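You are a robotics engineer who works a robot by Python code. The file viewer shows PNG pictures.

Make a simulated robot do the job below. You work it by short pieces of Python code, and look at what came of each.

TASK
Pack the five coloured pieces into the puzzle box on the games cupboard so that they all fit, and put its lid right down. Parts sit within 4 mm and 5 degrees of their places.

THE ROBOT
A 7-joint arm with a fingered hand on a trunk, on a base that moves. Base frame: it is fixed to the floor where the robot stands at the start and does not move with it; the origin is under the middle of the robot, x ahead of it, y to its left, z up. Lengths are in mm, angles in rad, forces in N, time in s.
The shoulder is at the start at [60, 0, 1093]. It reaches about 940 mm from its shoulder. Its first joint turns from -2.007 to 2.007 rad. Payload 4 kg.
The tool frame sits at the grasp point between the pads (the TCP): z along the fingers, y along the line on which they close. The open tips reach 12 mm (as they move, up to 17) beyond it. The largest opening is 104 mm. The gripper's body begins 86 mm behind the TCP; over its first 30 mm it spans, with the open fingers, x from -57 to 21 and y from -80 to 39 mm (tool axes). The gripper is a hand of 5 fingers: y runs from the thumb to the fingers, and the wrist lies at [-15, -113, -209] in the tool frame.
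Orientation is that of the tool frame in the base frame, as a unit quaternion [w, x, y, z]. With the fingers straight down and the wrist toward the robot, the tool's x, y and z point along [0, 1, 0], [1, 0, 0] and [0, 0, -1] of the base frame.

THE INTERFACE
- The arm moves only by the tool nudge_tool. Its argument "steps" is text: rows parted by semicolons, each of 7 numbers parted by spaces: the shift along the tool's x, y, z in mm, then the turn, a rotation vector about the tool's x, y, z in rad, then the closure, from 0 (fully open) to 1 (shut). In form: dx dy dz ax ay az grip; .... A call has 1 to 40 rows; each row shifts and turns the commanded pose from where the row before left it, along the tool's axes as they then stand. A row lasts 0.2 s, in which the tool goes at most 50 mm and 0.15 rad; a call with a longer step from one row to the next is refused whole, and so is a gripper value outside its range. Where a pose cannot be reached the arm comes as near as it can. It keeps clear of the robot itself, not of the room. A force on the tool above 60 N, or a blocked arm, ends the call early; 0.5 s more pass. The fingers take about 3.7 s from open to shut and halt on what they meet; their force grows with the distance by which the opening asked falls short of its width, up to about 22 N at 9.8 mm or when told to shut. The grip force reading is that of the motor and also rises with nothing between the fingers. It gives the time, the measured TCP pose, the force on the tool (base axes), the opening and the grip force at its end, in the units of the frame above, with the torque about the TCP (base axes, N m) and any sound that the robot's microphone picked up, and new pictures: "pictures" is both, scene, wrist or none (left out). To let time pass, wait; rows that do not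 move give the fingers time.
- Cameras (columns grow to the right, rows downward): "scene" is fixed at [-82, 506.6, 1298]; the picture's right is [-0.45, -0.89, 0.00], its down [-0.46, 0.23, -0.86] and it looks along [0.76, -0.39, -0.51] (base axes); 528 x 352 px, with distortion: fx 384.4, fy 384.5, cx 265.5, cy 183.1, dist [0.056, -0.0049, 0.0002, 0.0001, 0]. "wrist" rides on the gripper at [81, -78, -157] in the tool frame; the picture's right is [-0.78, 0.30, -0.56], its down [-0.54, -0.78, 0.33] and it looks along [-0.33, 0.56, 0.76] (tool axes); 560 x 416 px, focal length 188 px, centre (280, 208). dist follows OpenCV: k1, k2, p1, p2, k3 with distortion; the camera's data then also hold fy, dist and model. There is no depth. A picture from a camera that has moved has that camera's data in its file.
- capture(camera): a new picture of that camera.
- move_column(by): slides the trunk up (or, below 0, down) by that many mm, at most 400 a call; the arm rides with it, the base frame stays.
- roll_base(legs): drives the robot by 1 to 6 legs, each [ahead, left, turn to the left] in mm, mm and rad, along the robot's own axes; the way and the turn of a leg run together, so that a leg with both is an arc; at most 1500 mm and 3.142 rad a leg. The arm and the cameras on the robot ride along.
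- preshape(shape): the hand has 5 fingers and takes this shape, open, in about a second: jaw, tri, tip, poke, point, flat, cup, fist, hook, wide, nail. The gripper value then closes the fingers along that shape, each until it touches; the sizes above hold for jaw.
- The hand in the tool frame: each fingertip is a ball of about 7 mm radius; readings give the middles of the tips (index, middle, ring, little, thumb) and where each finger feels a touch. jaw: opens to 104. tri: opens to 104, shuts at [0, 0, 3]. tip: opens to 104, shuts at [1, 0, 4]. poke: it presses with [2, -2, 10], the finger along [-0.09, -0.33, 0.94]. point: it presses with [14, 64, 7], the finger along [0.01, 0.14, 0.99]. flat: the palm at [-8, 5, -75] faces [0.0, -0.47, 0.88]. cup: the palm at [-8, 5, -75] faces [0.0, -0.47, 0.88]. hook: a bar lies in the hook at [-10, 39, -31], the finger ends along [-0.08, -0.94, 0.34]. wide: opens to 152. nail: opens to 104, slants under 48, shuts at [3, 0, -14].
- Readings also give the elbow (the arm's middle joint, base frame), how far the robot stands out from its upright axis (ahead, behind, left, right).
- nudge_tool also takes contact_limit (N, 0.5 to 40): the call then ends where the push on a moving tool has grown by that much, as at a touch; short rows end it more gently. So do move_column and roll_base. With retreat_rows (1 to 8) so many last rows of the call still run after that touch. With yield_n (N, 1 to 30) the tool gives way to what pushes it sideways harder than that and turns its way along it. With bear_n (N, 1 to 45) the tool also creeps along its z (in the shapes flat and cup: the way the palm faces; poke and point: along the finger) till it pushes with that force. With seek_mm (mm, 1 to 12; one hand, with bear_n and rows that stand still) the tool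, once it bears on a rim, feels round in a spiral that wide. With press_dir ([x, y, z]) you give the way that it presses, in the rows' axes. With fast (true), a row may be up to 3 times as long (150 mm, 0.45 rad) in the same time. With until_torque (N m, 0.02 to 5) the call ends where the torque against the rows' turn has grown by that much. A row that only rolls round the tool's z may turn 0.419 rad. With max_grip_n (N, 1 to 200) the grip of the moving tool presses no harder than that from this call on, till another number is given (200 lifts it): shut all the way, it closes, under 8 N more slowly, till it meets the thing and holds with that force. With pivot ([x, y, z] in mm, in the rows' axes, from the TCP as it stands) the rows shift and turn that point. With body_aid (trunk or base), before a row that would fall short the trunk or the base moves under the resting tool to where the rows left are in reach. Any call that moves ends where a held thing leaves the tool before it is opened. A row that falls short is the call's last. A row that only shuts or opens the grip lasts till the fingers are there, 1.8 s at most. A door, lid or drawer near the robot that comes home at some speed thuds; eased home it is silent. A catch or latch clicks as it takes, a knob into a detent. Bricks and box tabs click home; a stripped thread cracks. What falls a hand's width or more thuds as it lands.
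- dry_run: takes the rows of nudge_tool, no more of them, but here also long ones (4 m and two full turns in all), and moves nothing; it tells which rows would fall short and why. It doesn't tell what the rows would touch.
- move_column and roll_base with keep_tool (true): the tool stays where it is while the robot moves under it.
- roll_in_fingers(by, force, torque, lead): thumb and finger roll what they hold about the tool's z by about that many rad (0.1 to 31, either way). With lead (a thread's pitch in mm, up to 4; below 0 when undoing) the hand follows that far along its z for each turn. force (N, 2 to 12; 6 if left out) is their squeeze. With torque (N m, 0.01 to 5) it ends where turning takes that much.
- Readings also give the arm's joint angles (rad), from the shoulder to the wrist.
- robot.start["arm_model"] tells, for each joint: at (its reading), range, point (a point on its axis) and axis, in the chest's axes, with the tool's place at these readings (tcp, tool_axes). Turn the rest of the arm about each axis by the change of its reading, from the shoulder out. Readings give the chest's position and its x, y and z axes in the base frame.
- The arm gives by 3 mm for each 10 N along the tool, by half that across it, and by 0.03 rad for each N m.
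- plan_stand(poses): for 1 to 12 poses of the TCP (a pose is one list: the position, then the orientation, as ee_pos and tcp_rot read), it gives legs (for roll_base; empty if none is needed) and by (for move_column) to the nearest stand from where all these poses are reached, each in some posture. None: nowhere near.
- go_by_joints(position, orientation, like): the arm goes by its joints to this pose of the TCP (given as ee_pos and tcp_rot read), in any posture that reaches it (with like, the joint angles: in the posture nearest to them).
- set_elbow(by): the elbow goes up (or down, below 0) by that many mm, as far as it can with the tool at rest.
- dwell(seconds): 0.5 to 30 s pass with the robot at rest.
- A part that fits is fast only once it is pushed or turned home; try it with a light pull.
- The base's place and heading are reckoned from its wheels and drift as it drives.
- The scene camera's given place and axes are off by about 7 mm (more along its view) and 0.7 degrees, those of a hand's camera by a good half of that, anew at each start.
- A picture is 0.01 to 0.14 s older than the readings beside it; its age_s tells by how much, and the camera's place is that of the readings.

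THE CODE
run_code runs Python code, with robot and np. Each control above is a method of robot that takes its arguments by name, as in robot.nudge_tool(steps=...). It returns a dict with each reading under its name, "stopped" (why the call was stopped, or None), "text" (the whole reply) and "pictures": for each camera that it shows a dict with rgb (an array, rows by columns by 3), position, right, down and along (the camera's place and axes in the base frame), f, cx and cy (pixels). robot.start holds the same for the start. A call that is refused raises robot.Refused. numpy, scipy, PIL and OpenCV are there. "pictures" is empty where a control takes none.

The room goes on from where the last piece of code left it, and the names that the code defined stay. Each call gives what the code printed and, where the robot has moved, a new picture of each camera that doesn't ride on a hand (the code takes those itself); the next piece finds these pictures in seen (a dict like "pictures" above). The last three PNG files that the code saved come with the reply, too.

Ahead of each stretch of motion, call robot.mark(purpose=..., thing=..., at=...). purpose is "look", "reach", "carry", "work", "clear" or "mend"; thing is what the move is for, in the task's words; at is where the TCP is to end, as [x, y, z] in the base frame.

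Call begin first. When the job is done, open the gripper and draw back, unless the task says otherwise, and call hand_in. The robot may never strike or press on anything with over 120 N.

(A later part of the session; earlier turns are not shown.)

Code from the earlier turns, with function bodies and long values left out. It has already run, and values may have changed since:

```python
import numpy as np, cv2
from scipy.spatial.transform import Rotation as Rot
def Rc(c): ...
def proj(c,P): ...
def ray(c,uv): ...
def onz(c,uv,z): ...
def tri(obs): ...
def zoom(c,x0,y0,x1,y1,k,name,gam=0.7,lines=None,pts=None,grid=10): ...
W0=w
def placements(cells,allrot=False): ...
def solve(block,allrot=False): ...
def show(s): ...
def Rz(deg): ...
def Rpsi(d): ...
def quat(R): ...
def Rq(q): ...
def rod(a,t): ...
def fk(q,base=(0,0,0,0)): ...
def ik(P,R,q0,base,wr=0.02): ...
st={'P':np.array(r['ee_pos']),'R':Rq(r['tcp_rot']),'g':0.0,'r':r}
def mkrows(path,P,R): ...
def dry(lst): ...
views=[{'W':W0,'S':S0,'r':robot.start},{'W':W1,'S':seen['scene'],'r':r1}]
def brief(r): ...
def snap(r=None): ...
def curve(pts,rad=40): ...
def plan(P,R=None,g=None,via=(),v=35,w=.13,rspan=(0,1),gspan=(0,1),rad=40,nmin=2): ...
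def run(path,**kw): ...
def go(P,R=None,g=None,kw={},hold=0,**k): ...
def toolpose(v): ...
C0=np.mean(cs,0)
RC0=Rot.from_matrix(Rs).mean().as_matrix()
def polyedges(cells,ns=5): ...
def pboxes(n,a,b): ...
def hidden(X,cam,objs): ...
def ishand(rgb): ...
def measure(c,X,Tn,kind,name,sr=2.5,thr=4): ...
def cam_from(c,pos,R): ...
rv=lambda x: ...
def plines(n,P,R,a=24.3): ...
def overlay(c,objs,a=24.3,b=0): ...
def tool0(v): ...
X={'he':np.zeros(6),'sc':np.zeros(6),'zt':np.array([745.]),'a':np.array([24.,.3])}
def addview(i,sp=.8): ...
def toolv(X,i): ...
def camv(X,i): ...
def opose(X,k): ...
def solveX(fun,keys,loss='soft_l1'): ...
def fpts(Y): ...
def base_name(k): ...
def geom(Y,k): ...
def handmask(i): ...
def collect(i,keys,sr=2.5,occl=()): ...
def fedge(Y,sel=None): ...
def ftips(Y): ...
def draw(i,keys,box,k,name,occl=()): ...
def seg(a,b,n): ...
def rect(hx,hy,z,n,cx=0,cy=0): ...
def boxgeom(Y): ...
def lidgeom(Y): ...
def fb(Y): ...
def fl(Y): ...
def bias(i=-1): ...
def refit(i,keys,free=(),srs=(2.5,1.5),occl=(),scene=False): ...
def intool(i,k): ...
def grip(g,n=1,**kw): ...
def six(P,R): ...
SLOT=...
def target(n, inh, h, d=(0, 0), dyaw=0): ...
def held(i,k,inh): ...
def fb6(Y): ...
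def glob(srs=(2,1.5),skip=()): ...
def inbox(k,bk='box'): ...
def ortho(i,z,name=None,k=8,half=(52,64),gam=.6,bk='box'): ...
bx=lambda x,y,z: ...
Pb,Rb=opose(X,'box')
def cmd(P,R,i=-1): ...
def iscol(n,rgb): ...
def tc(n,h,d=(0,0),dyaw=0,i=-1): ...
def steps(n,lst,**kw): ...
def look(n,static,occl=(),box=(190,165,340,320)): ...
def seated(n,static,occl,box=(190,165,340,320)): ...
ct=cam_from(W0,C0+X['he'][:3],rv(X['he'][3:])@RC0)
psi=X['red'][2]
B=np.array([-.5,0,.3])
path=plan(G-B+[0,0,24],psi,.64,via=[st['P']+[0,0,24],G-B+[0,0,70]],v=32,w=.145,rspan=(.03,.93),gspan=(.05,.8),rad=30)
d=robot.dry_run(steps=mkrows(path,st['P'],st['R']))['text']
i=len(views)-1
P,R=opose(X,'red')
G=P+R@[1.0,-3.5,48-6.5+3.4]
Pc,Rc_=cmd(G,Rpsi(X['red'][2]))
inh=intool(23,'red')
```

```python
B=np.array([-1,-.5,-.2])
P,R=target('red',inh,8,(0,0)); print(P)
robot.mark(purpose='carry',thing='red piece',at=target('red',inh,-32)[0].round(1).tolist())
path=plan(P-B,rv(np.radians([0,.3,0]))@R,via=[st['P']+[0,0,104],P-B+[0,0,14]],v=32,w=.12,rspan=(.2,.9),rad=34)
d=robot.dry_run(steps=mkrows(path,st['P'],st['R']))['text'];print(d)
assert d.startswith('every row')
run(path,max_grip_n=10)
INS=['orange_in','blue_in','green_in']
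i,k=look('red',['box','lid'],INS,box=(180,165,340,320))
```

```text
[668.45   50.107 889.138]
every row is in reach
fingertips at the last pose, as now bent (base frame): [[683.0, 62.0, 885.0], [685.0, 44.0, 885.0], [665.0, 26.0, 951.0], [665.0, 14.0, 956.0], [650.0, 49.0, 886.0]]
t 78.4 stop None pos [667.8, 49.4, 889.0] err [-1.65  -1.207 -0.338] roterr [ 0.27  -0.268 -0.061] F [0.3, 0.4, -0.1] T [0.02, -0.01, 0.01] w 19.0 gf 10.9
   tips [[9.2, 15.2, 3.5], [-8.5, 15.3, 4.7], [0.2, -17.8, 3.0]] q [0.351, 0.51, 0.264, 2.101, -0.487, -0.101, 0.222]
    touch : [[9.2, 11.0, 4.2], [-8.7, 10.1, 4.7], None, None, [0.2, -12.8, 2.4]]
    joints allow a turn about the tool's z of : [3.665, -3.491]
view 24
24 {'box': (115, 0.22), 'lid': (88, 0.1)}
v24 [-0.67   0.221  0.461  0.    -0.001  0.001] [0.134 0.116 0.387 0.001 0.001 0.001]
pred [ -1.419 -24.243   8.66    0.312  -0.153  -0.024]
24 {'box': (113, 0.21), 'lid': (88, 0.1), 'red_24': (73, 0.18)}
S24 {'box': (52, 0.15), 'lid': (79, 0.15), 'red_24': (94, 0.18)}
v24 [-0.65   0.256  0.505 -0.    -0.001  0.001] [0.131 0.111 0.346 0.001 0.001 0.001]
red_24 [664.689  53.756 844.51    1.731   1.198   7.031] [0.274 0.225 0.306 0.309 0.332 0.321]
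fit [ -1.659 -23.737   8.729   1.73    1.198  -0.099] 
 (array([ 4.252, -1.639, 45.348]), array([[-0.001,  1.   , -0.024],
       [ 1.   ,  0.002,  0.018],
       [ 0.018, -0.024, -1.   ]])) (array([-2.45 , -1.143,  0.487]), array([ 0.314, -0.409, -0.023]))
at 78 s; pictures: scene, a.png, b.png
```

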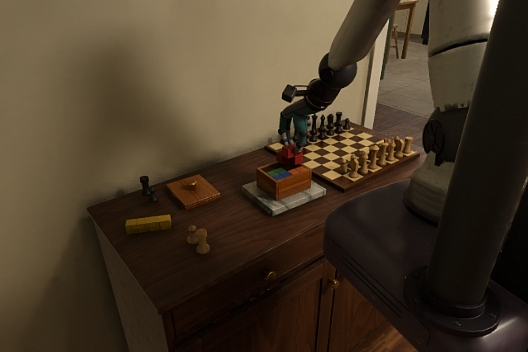

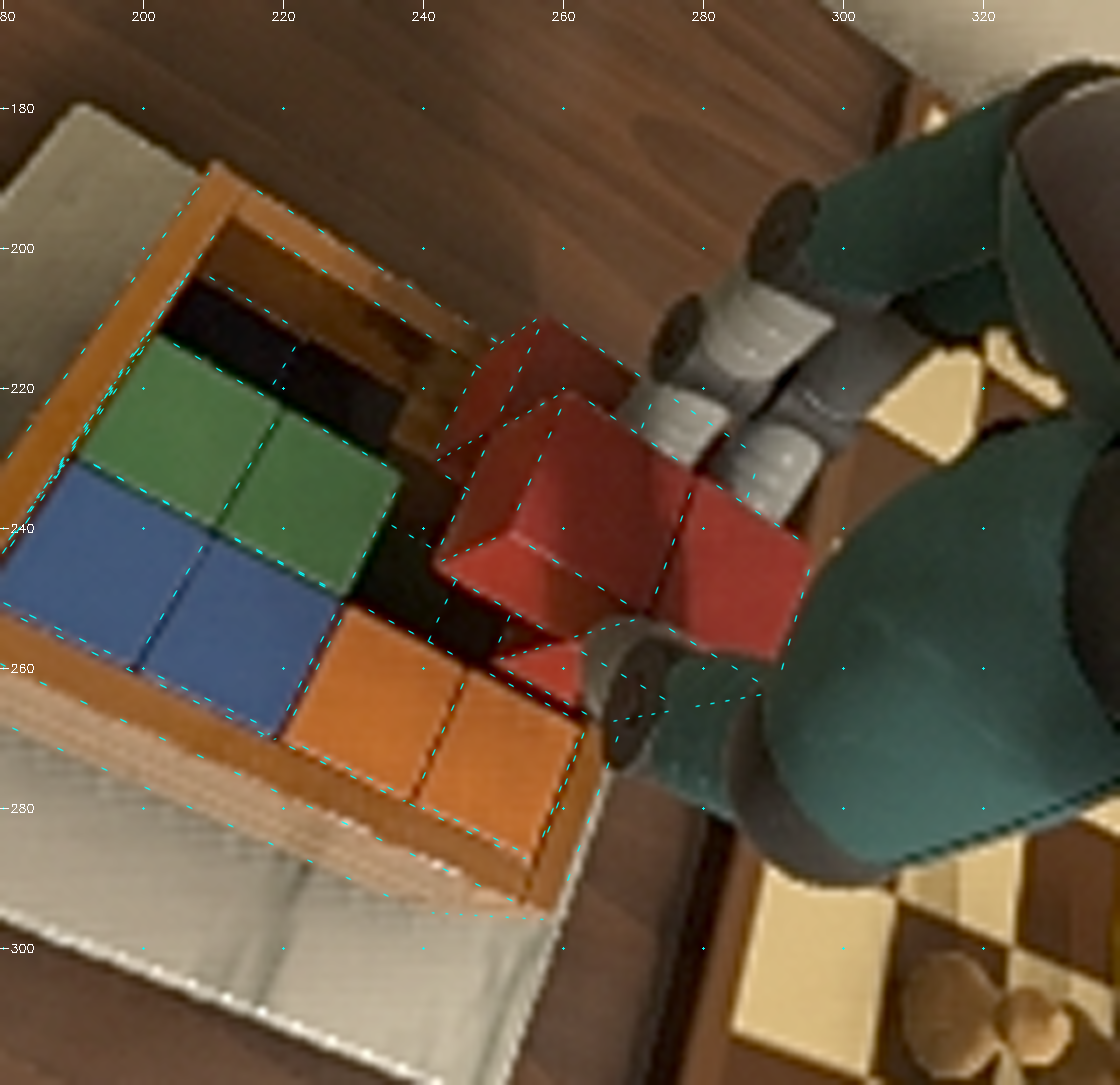

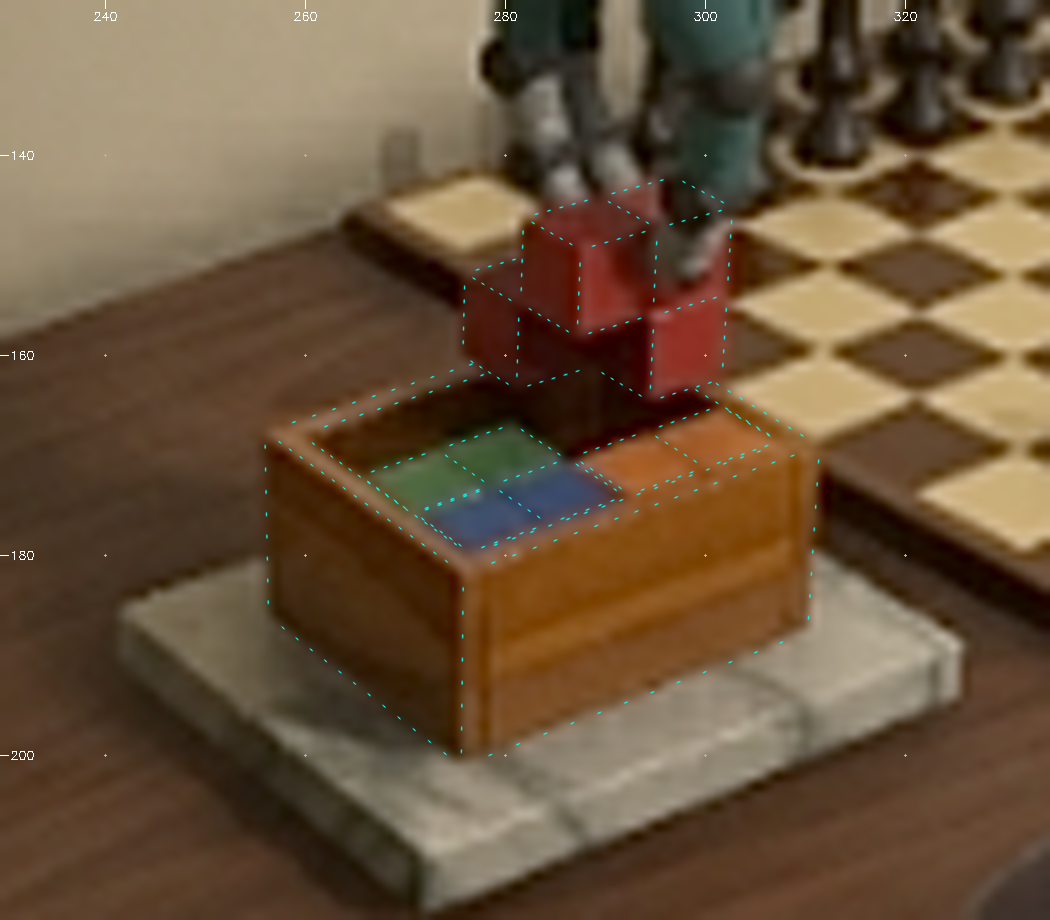

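```python
inh=intool(24,'red_24')
r=steps('red',[(h,(0,1.5)) for h in (8,6,4,2.5,1.2,0,-1.2,-2.5,-4.5,-7,-10)]+[(-13,(0,1)),(-15.5,(0,.5)),(-17,(0,.3))],contact_limit=3.5)
i,k=look('red',['box','lid'],INS,box=(180,165,340,320))
```

```text
t 81.1 stop stopped in row 11: the force on the tool changed by as much as was asked; the commanded pose now lies on the row's line, as far along as the tool got pos [668.8, 54.2, 875.5] err [-1.188  2.103 11.747] roterr [-0.019 -0.284 -0.27 ] F [0.4, 0.1, 1.1] T [0.01, -0.02, -0.01] w 20.0 gf 10.0
   tips [[8.4, 14.4, 3.1], [-9.2, 15.8, 2.7], [-0.8, -19.4, 2.6]] q [0.169, 0.531, 0.087, 2.117, -0.415, -0.187, 0.197]
    touch : [[7.6, 10.0, 4.2], [-8.1, 10.3, 4.0], None, None, [-0.8, -14.7, 1.8]]
    joints allow a turn about the tool's z of : [3.665, -3.665]
    stopped in row 11 : the force on the tool changed by as much as was asked; the commanded pose now lies on the row's line, as far along as the tool got
view 25
25 {'box': (95, 0.16), 'lid': (88, 0.1)}
v25 [ 0.38  -0.239  0.46  -0.    -0.001  0.001] [0.121 0.128 0.318 0.001 0.001 0.001]
pred [  0.876 -21.435  -5.099  -0.218   0.201  -0.242]
25 {'box': (95, 0.18), 'lid': (88, 0.11), 'red_25': (69, 0.24)}
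S25 {'box': (51, 0.15), 'lid': (79, 0.12), 'red_25': (85, 0.17)}
v25 [ 0.402 -0.197  0.446 -0.    -0.001  0.001] [0.119 0.121 0.296 0.001 0.001 0.001]
red_25 [670.123  56.798 832.321  -0.057  -4.997   6.681] [0.299 0.254 0.36  0.372 0.344 0.338]
fit [  4.11  -21.394  -3.461  -0.058  -4.997  -0.449] 
 (array([ 4.219,  1.602, 43.742]), array([[-0.007,  1.   , -0.026],
       [ 0.997,  0.005, -0.073],
       [-0.073, -0.027, -0.997]])) (array([-0.526, -0.662,  0.635]), array([0.089, 0.06 , 0.001]))
at 81 s; pictures: scene, a.png, b.png
```

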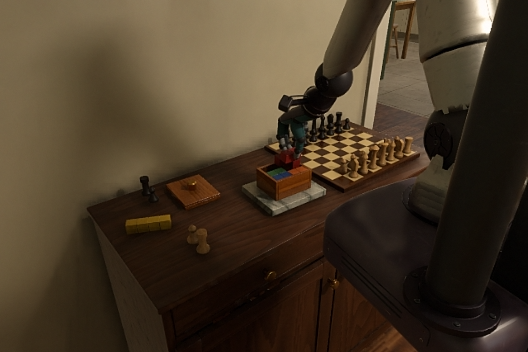

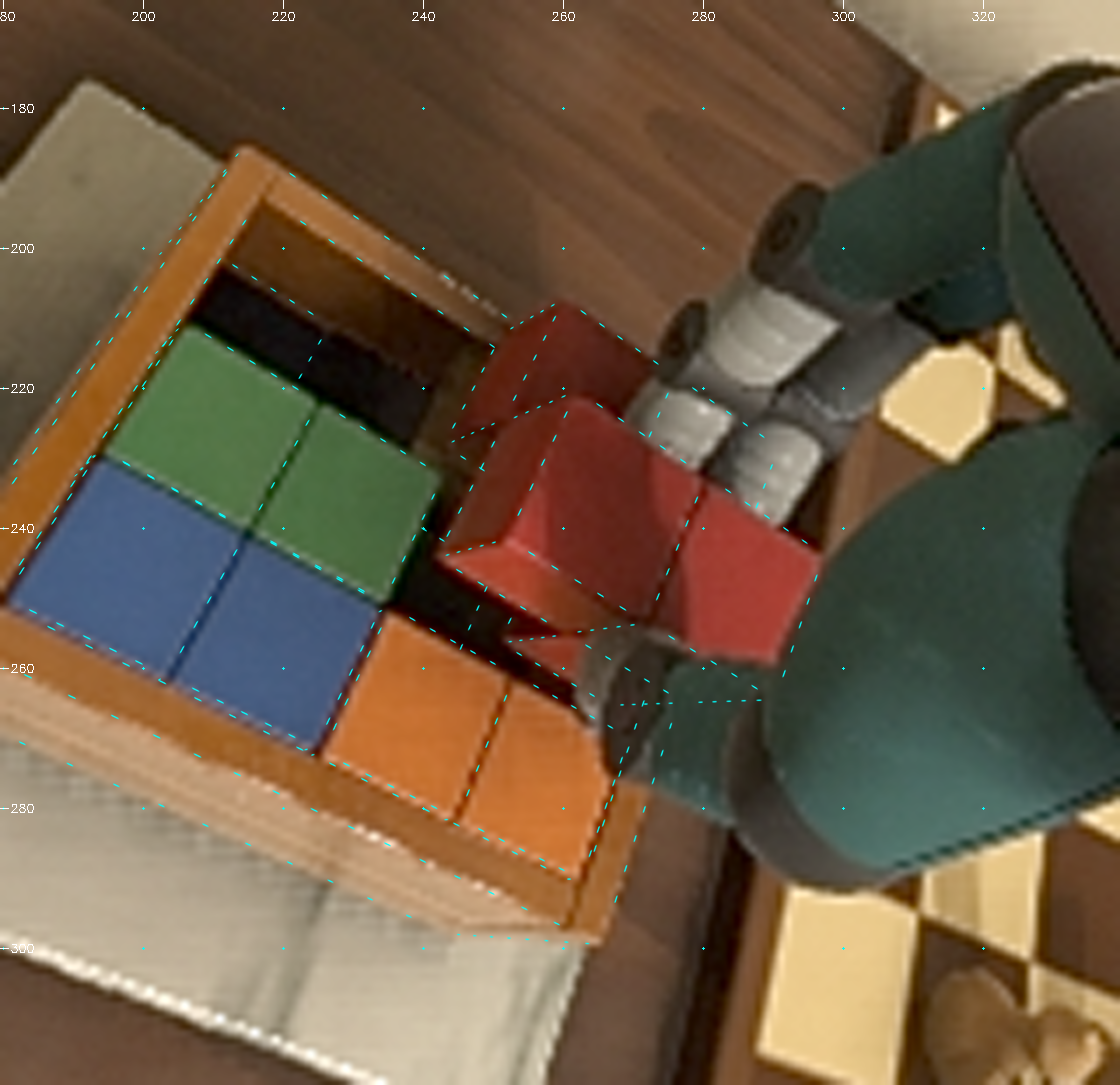

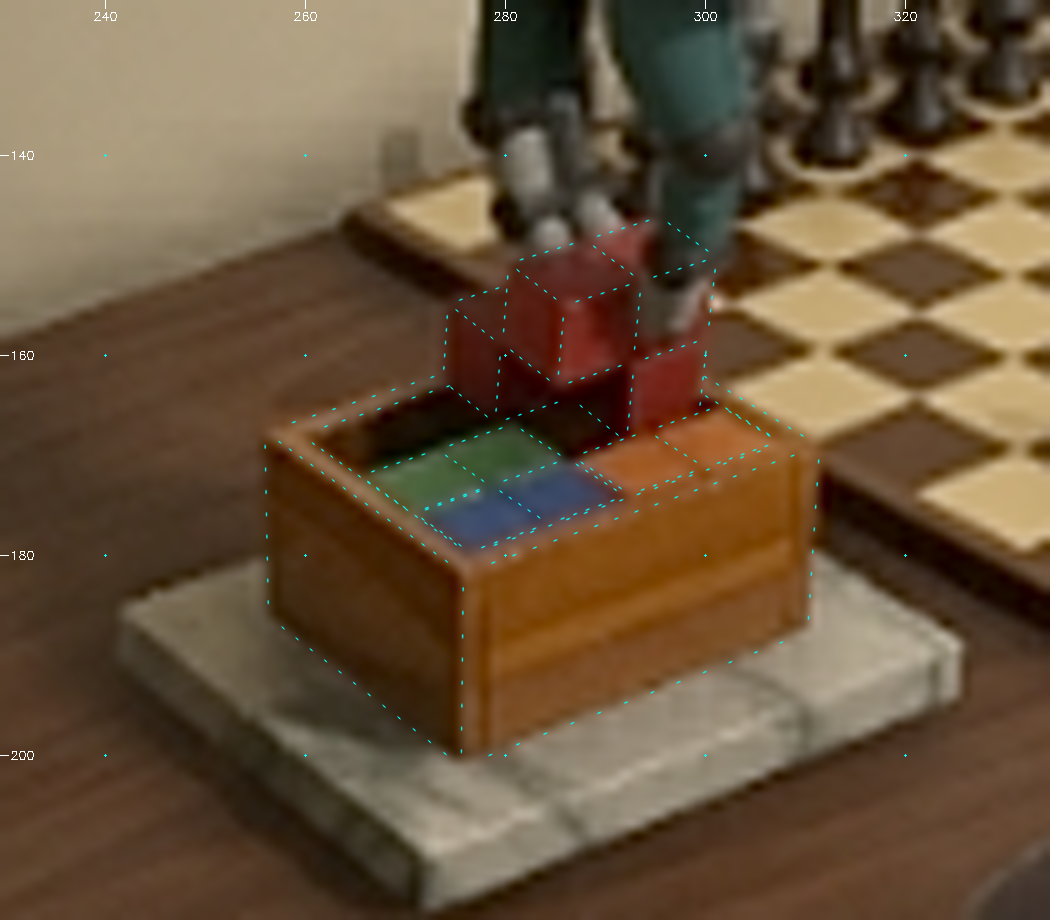

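```python
robot.mark(purpose='mend',thing='red piece',at=(st['P']+Rb@[-4.3,-.8,0]).round(1).tolist())
P0=st['P'].copy()
run([(P0+Rb@np.array(d),st['R'],1.0) for d in [(-.6,-.1,.4),(-1.8,-.3,.6),(-3,-.6,.6),(-3.9,-.8,.3),(-4.3,-.8,0)]],contact_limit=4)
inh=intool(25,'red_25')
i,k=look('red',['box','lid'],INS,box=(180,165,340,320))
```

```text
t 82.5 stop None pos [664.5, 50.6, 877.1] err [-0.133 -2.272  1.6  ] roterr [-0.    -0.002 -0.076] F [0.2, 0.5, -0.8] T [-0.01, 0.0, 0.0] w 20.0 gf 9.8
   tips [[8.9, 16.1, 2.7], [-8.0, 16.1, 3.7], [-0.8, -19.4, 2.6]] q [0.185, 0.525, 0.096, 2.128, -0.424, -0.19, 0.195]
    touch : [[9.7, 10.9, 3.7], [-7.7, 10.6, 4.2], None, None, [-0.7, -13.4, 1.6]]
    joints allow a turn about the tool's z of : [3.84, -3.665]
view 26
26 {'box': (95, 0.19), 'lid': (88, 0.08)}
v26 [ 0.064  0.062 -0.067 -0.    -0.001  0.001] [0.124 0.13  0.334 0.001 0.001 0.001]
pred [  0.129 -23.584  -2.305  -0.067  -4.944  -0.468]
26 {'box': (94, 0.18), 'lid': (88, 0.09), 'red_26': (68, 0.15)}
S26 {'box': (51, 0.16), 'lid': (78, 0.12), 'red_26': (87, 0.16)}
v26 [ 0.114  0.123 -0.186 -0.    -0.001  0.001] [0.121 0.122 0.306 0.001 0.001 0.001]
red_26 [665.877  56.241 833.029   2.735  -3.73    6.996] [0.339 0.258 0.349 0.366 0.359 0.35 ]
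fit [ -0.171 -21.419  -2.752   2.734  -3.73   -0.134] 
 (array([ 6.336,  1.229, 44.007]), array([[-0.001,  0.997, -0.075],
       [ 0.999, -0.003, -0.051],
       [-0.051, -0.075, -0.996]])) (array([ 0.05 , -1.928,  1.674]), array([ 0.075,  0.103, -0.018]))
at 82 s; pictures: scene, a.png, b.png
```

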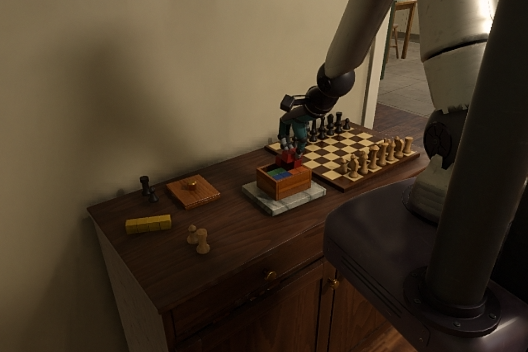

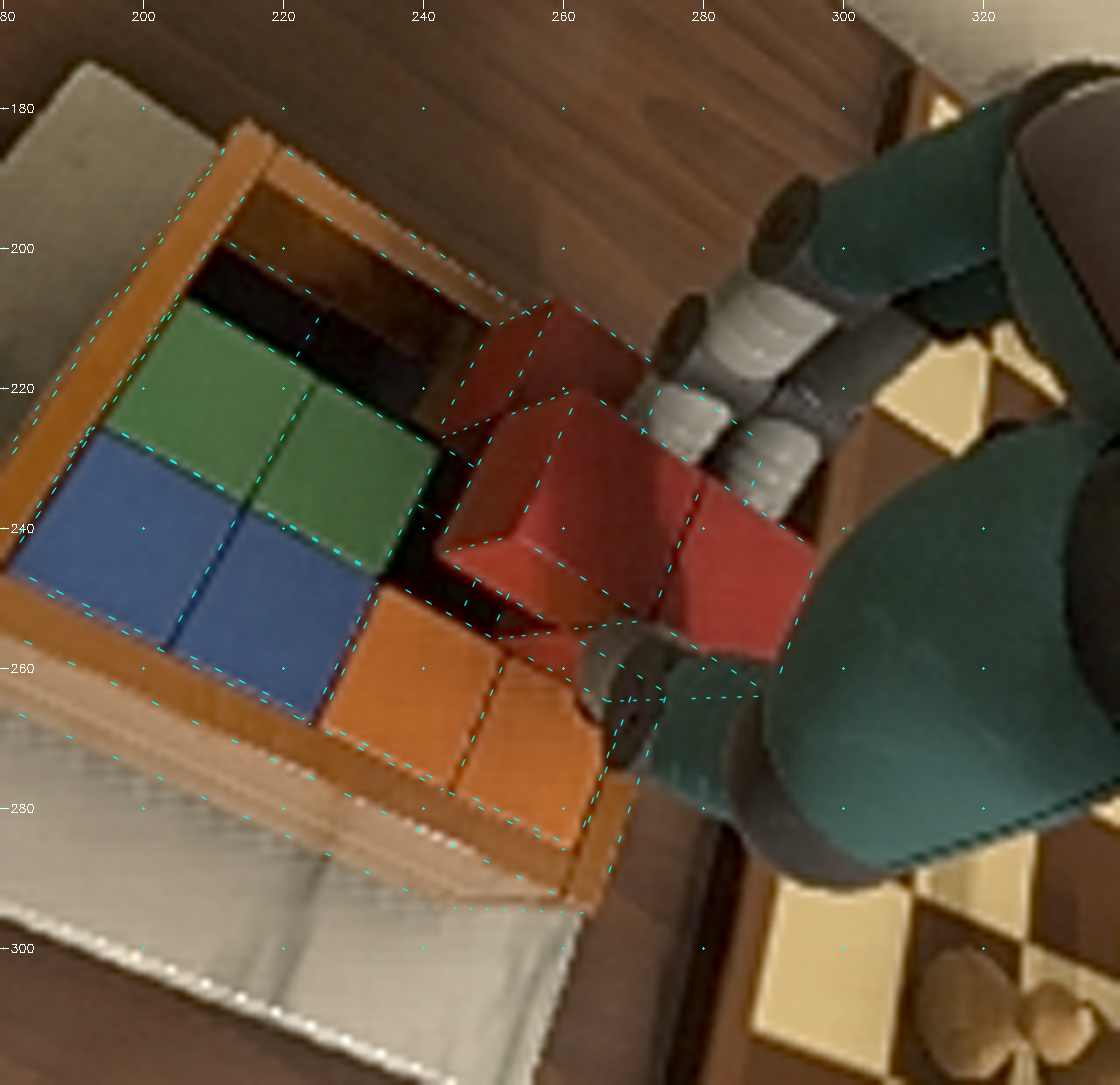

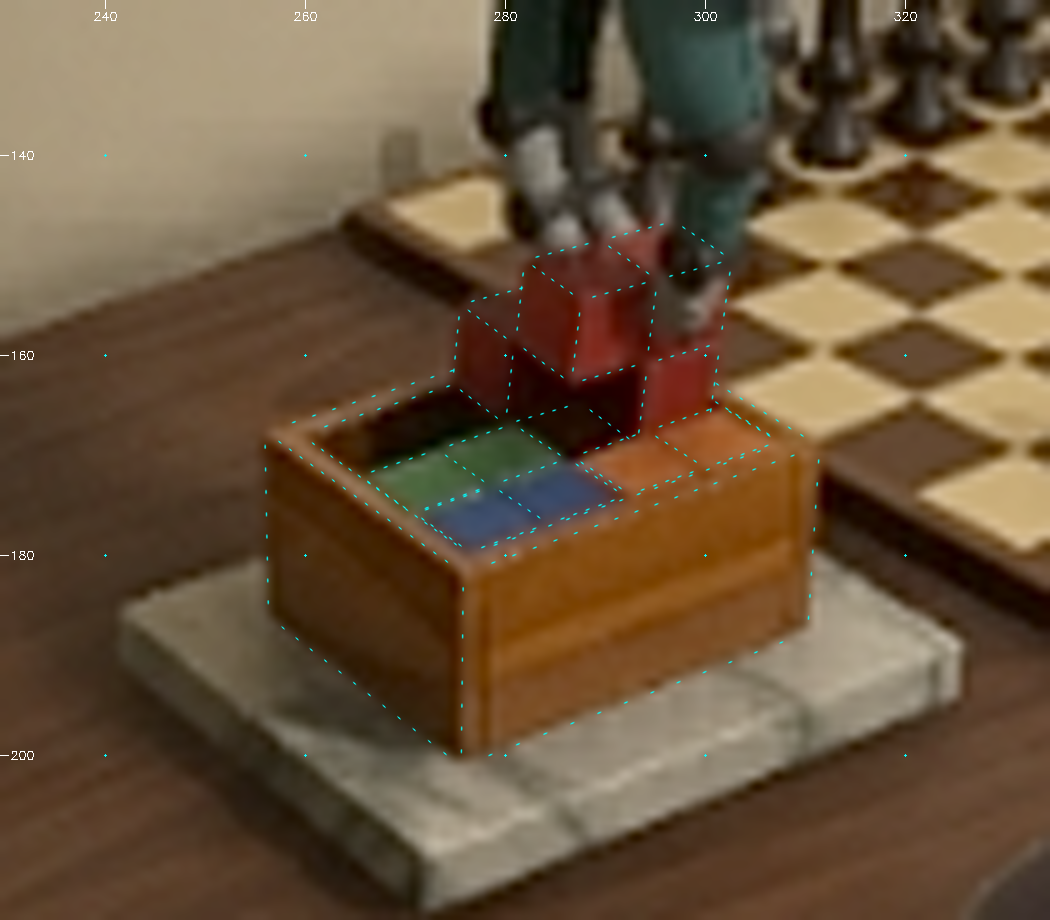

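```python
inh=intool(26,'red_26')
def pcmd(n,q):
    Po=bx(*q[:3]); Ro=Rb@Rot.from_euler('xyz',q[3:],degrees=True).as_matrix()@Rz(SLOT[n][1]); R=Ro@inh[1].T; return cmd(Po-R@inh[0],R)
def glide(n,qs,ns,**kw):
    path=[]
    for a,b,m in zip(qs,qs[1:],ns):
        path+=[(*pcmd(n,np.array(a)+(np.array(b)-np.array(a))*t),st['g']) for t in np.arange(1,m+1)/m]
    return run(path,**kw)
robot.mark(purpose='carry',thing='red piece',at=target('red',inh,-31)[0].round(1).tolist())
r=glide('red',[inbox('red_26'),[-.4,-23.2,-5,0,0,0],[-.3,-23.5,-16,0,0,0]],[5,7],contact_limit=3)
i,k=look('red',['box','lid'],INS,box=(180,165,340,320))
```

```text
t 85.3 stop None pos [666.7, 52.3, 864.2] err [-0.667 -0.943  1.729] roterr [0.121 0.113 0.216] F [1.2, -0.9, -0.9] T [-0.01, -0.02, -0.03] w 20.1 gf 10.2
   tips [[8.9, 16.1, 2.7], [-8.0, 16.1, 3.7], [-0.8, -19.4, 2.6]] q [0.056, 0.56, -0.003, 2.084, -0.382, -0.124, 0.187]
    touch : [[9.3, 10.9, 4.0], [-8.3, 11.0, 4.1], None, None, [1.2, -12.7, 2.0]]
    joints allow a turn about the tool's z of : [3.665, -3.491]
view 27
27 {'box': (113, 0.24), 'lid': (88, 0.08)}
v27 [ 0.413  0.422  0.672 -0.    -0.002  0.001] [0.115 0.094 0.321 0.001 0.001 0.001]
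pred [ -0.785 -21.874 -15.853   0.021  -0.158   0.161]
27 {'box': (113, 0.2), 'lid': (88, 0.08), 'red_27': (54, 0.21)}
S27 {'box': (51, 0.14), 'lid': (78, 0.12), 'red_27': (66, 0.21)}
v27 [ 0.473  0.424  0.444  0.    -0.002  0.002] [0.111 0.092 0.299 0.001 0.001 0.001]
red_27 [665.566  56.181 820.152   0.195  -0.904   7.387] [0.403 0.352 0.391 0.471 0.478 0.396]
fit [ -0.488 -21.441 -15.629   0.194  -0.904   0.256] 
 (array([ 6.721,  1.435, 43.517]), array([[-0.   ,  0.997, -0.078],
       [ 0.998, -0.005, -0.064],
       [-0.064, -0.078, -0.995]])) (array([-0.685, -0.401,  1.596]), array([ 0.142, -0.061,  0.147]))
at 85 s; pictures: scene, a.png, b.png
```

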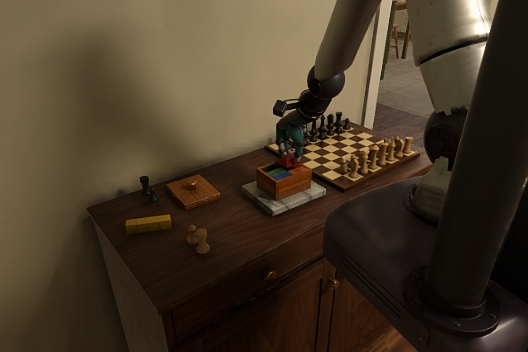

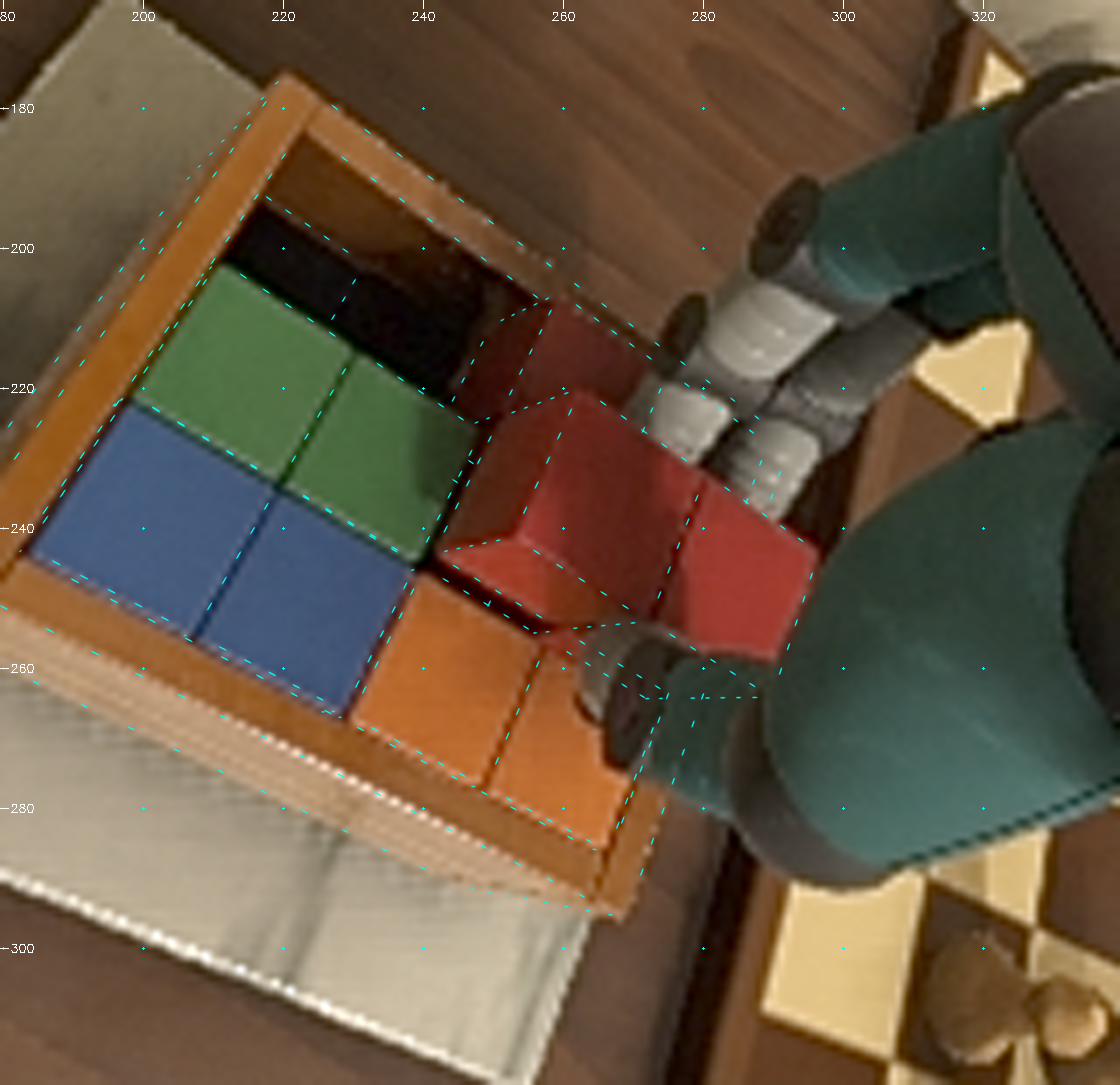

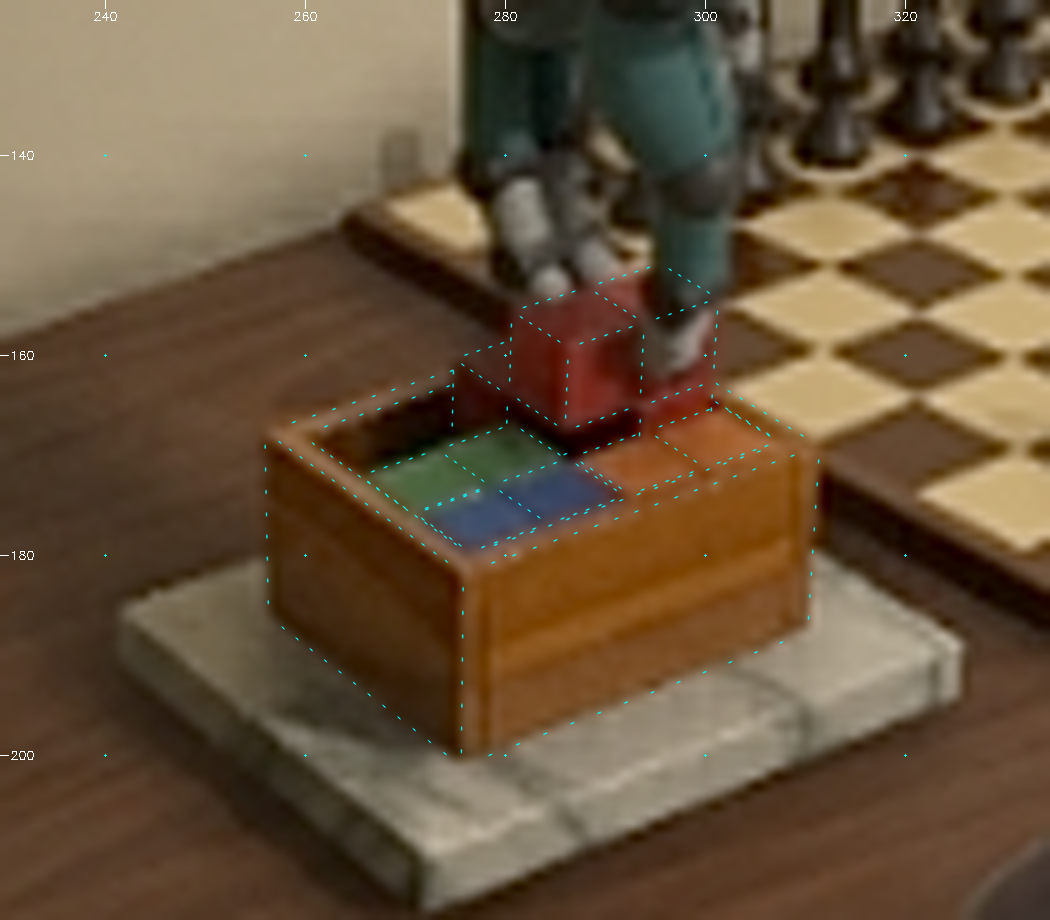

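```python
inh=intool(27,'red_27')
r=glide('red',[inbox('red_27'),[0,-25.2,-19,0,-.2,0],[0,-25.2,-27,0,-.2,0],[0,-25,-29.5,0,-.2,0]],[4,8,3],contact_limit=4)
i,k=look('red',['box','lid'],INS,box=(180,165,340,320))
```

```text
t 88.8 stop None pos [669.1, 48.8, 851.4] err [ 0.305 -1.181  2.8  ] roterr [0.188 0.23  0.283] F [-1.6, 1.6, -0.3] T [0.04, 0.01, 0.01] w 19.8 gf 10.6
   tips [[9.5, 16.0, 4.4], [-9.7, 15.1, 4.0], [0.6, -17.7, 2.9]] q [0.056, 0.602, -0.012, 2.065, -0.382, -0.134, 0.182]
    touch : [[8.7, 10.8, 4.3], [-9.5, 10.8, 3.7], None, None, [0.1, -12.7, 1.5]]
    joints allow a turn about the tool's z of : [3.665, -3.491]
view 28
28 {'box': (114, 0.24), 'lid': (88, 0.09)}
v28 [ 0.059  0.024 -0.486 -0.003 -0.002 -0.   ] [0.108 0.08  0.308 0.001 0.001 0.001]
pred [  0.174 -24.971 -28.675   0.052  -0.03    0.218]
28 {'box': (114, 0.25), 'lid': (88, 0.09), 'red_28': (35, 0.17)}
S28 {'box': (52, 0.15), 'lid': (79, 0.12), 'red_28': (40, 0.28)}
v28 [ 0.086  0.032 -0.59  -0.002 -0.002 -0.   ] [0.106 0.079 0.296 0.001 0.001 0.001]
red_28 [666.961  53.553 806.521   1.143   0.566   7.51 ] [0.554 0.466 0.485 0.568 0.484 0.509]
fit [  0.57  -24.222 -29.261   1.142   0.566   0.379] 
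 (array([ 7.49 ,  1.825, 43.916]), array([[ 0.003,  0.995, -0.097],
       [ 0.999, -0.009, -0.053],
       [-0.054, -0.096, -0.994]])) (array([-0.343, -0.359,  2.309]), array([0.184, 0.108, 0.366]))
at 89 s; pictures: scene, a.png, b.png
```

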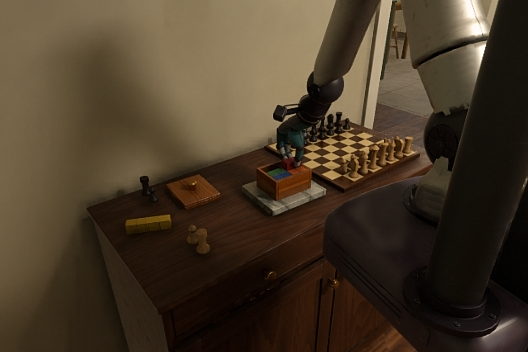

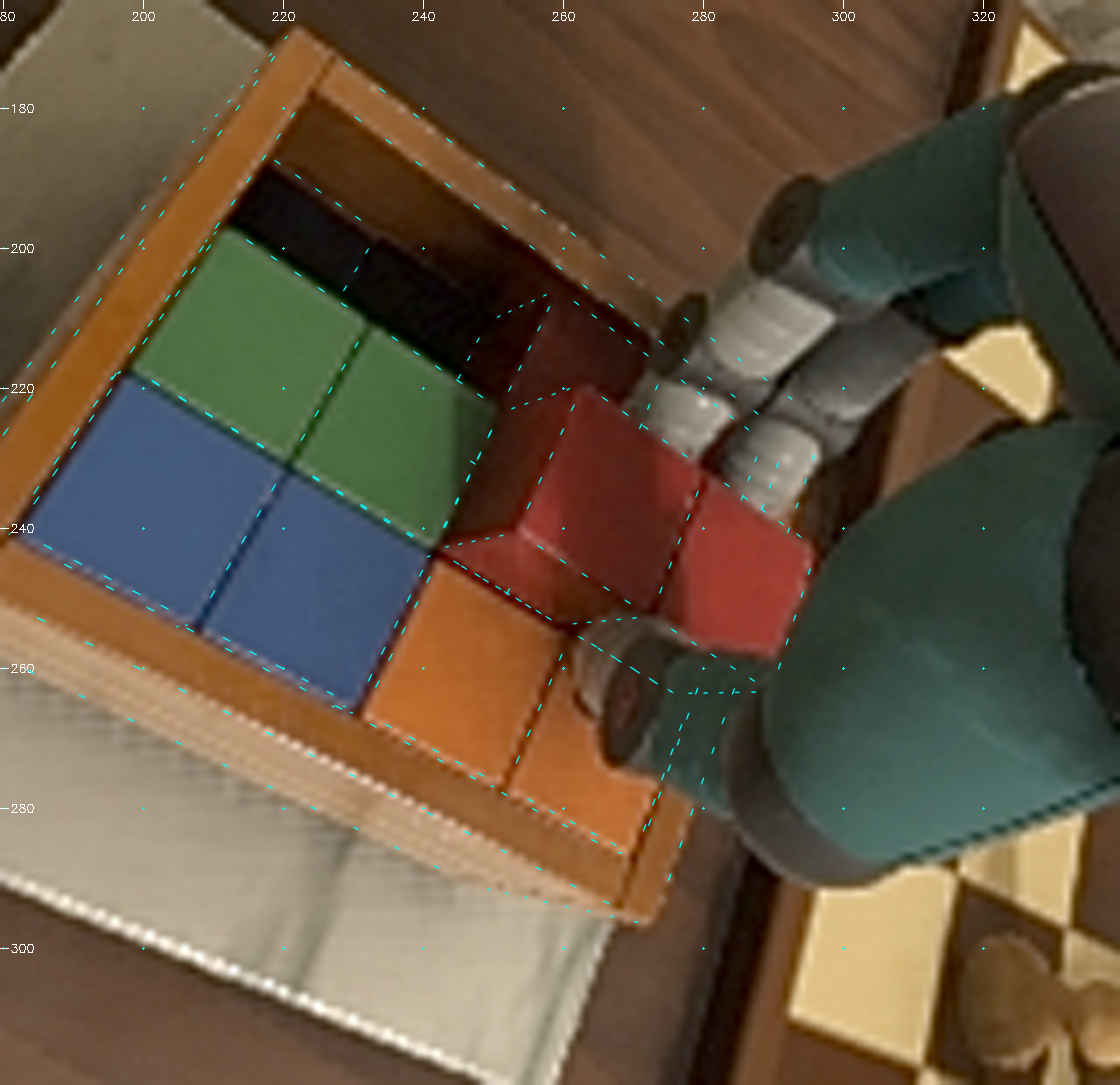

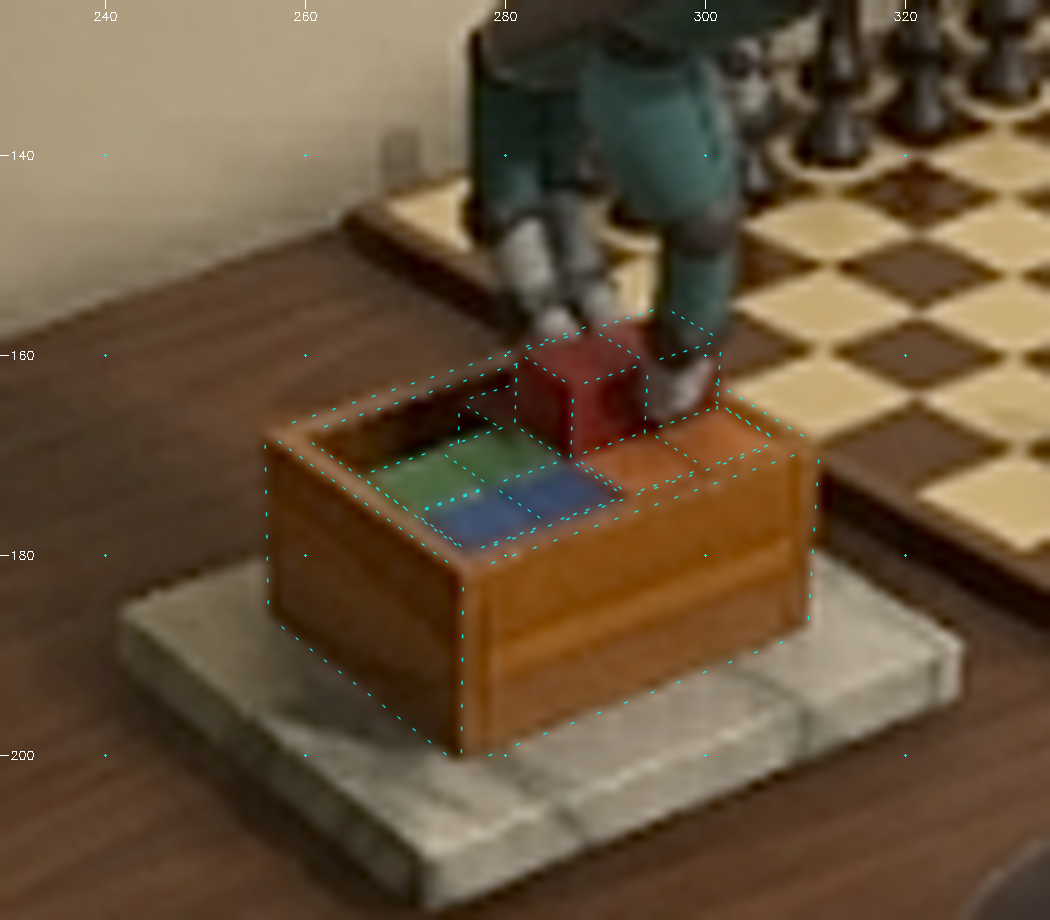

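```python
robot.mark(purpose='clear',thing='red piece',at=(st['P']+[0,0,20]).round(1).tolist())
Pn=st['P']+Rb@[-1.0,.4,-2.0]
run([(Pn,st['R'],g) for g in (1,1,.8,.76,.72)])
seated('red',['box','lid'],INS,box=(180,160,340,320))
ortho(29,0,'c.png',10)
```

```text
t 90.7 stop None pos [667.6, 50.3, 846.8] err [-0.153  0.046  0.2  ] roterr [0.182 0.229 0.208] F [0.1, 0.1, 0.0] T [-0.02, 0.01, 0.01] w 29.5 gf 0.1
   tips [[9.2, 20.8, 3.9], [-9.1, 22.2, 3.3], [0.0, -22.4, 3.8]] q [0.047, 0.607, -0.021, 2.066, -0.377, -0.143, 0.182]
    mean force : [0.21, 0.1, -0.18]
    joints allow a turn about the tool's z of : [3.665, -3.491]
view 29
29 {'box': (126, 0.22), 'lid': (88, 0.1), 'red_in': (41, 0.19)}
S29 {'box': (52, 0.15), 'lid': (79, 0.14), 'red_in': (11, 0.06)}
v29 [ 0.386 -0.075  0.395 -0.    -0.002 -0.   ] [0.095 0.078 0.225 0.001 0.001 0.001]
red_in [665.72   53.345 787.341  -0.97   -0.309   7.183] [0.566 0.545 0.651 0.526 0.495 0.546]
[ -0.688 -24.275 -48.441  -0.971  -0.309   0.053]
at 91 s; pictures: scene, a.png, b.png, c.png
```

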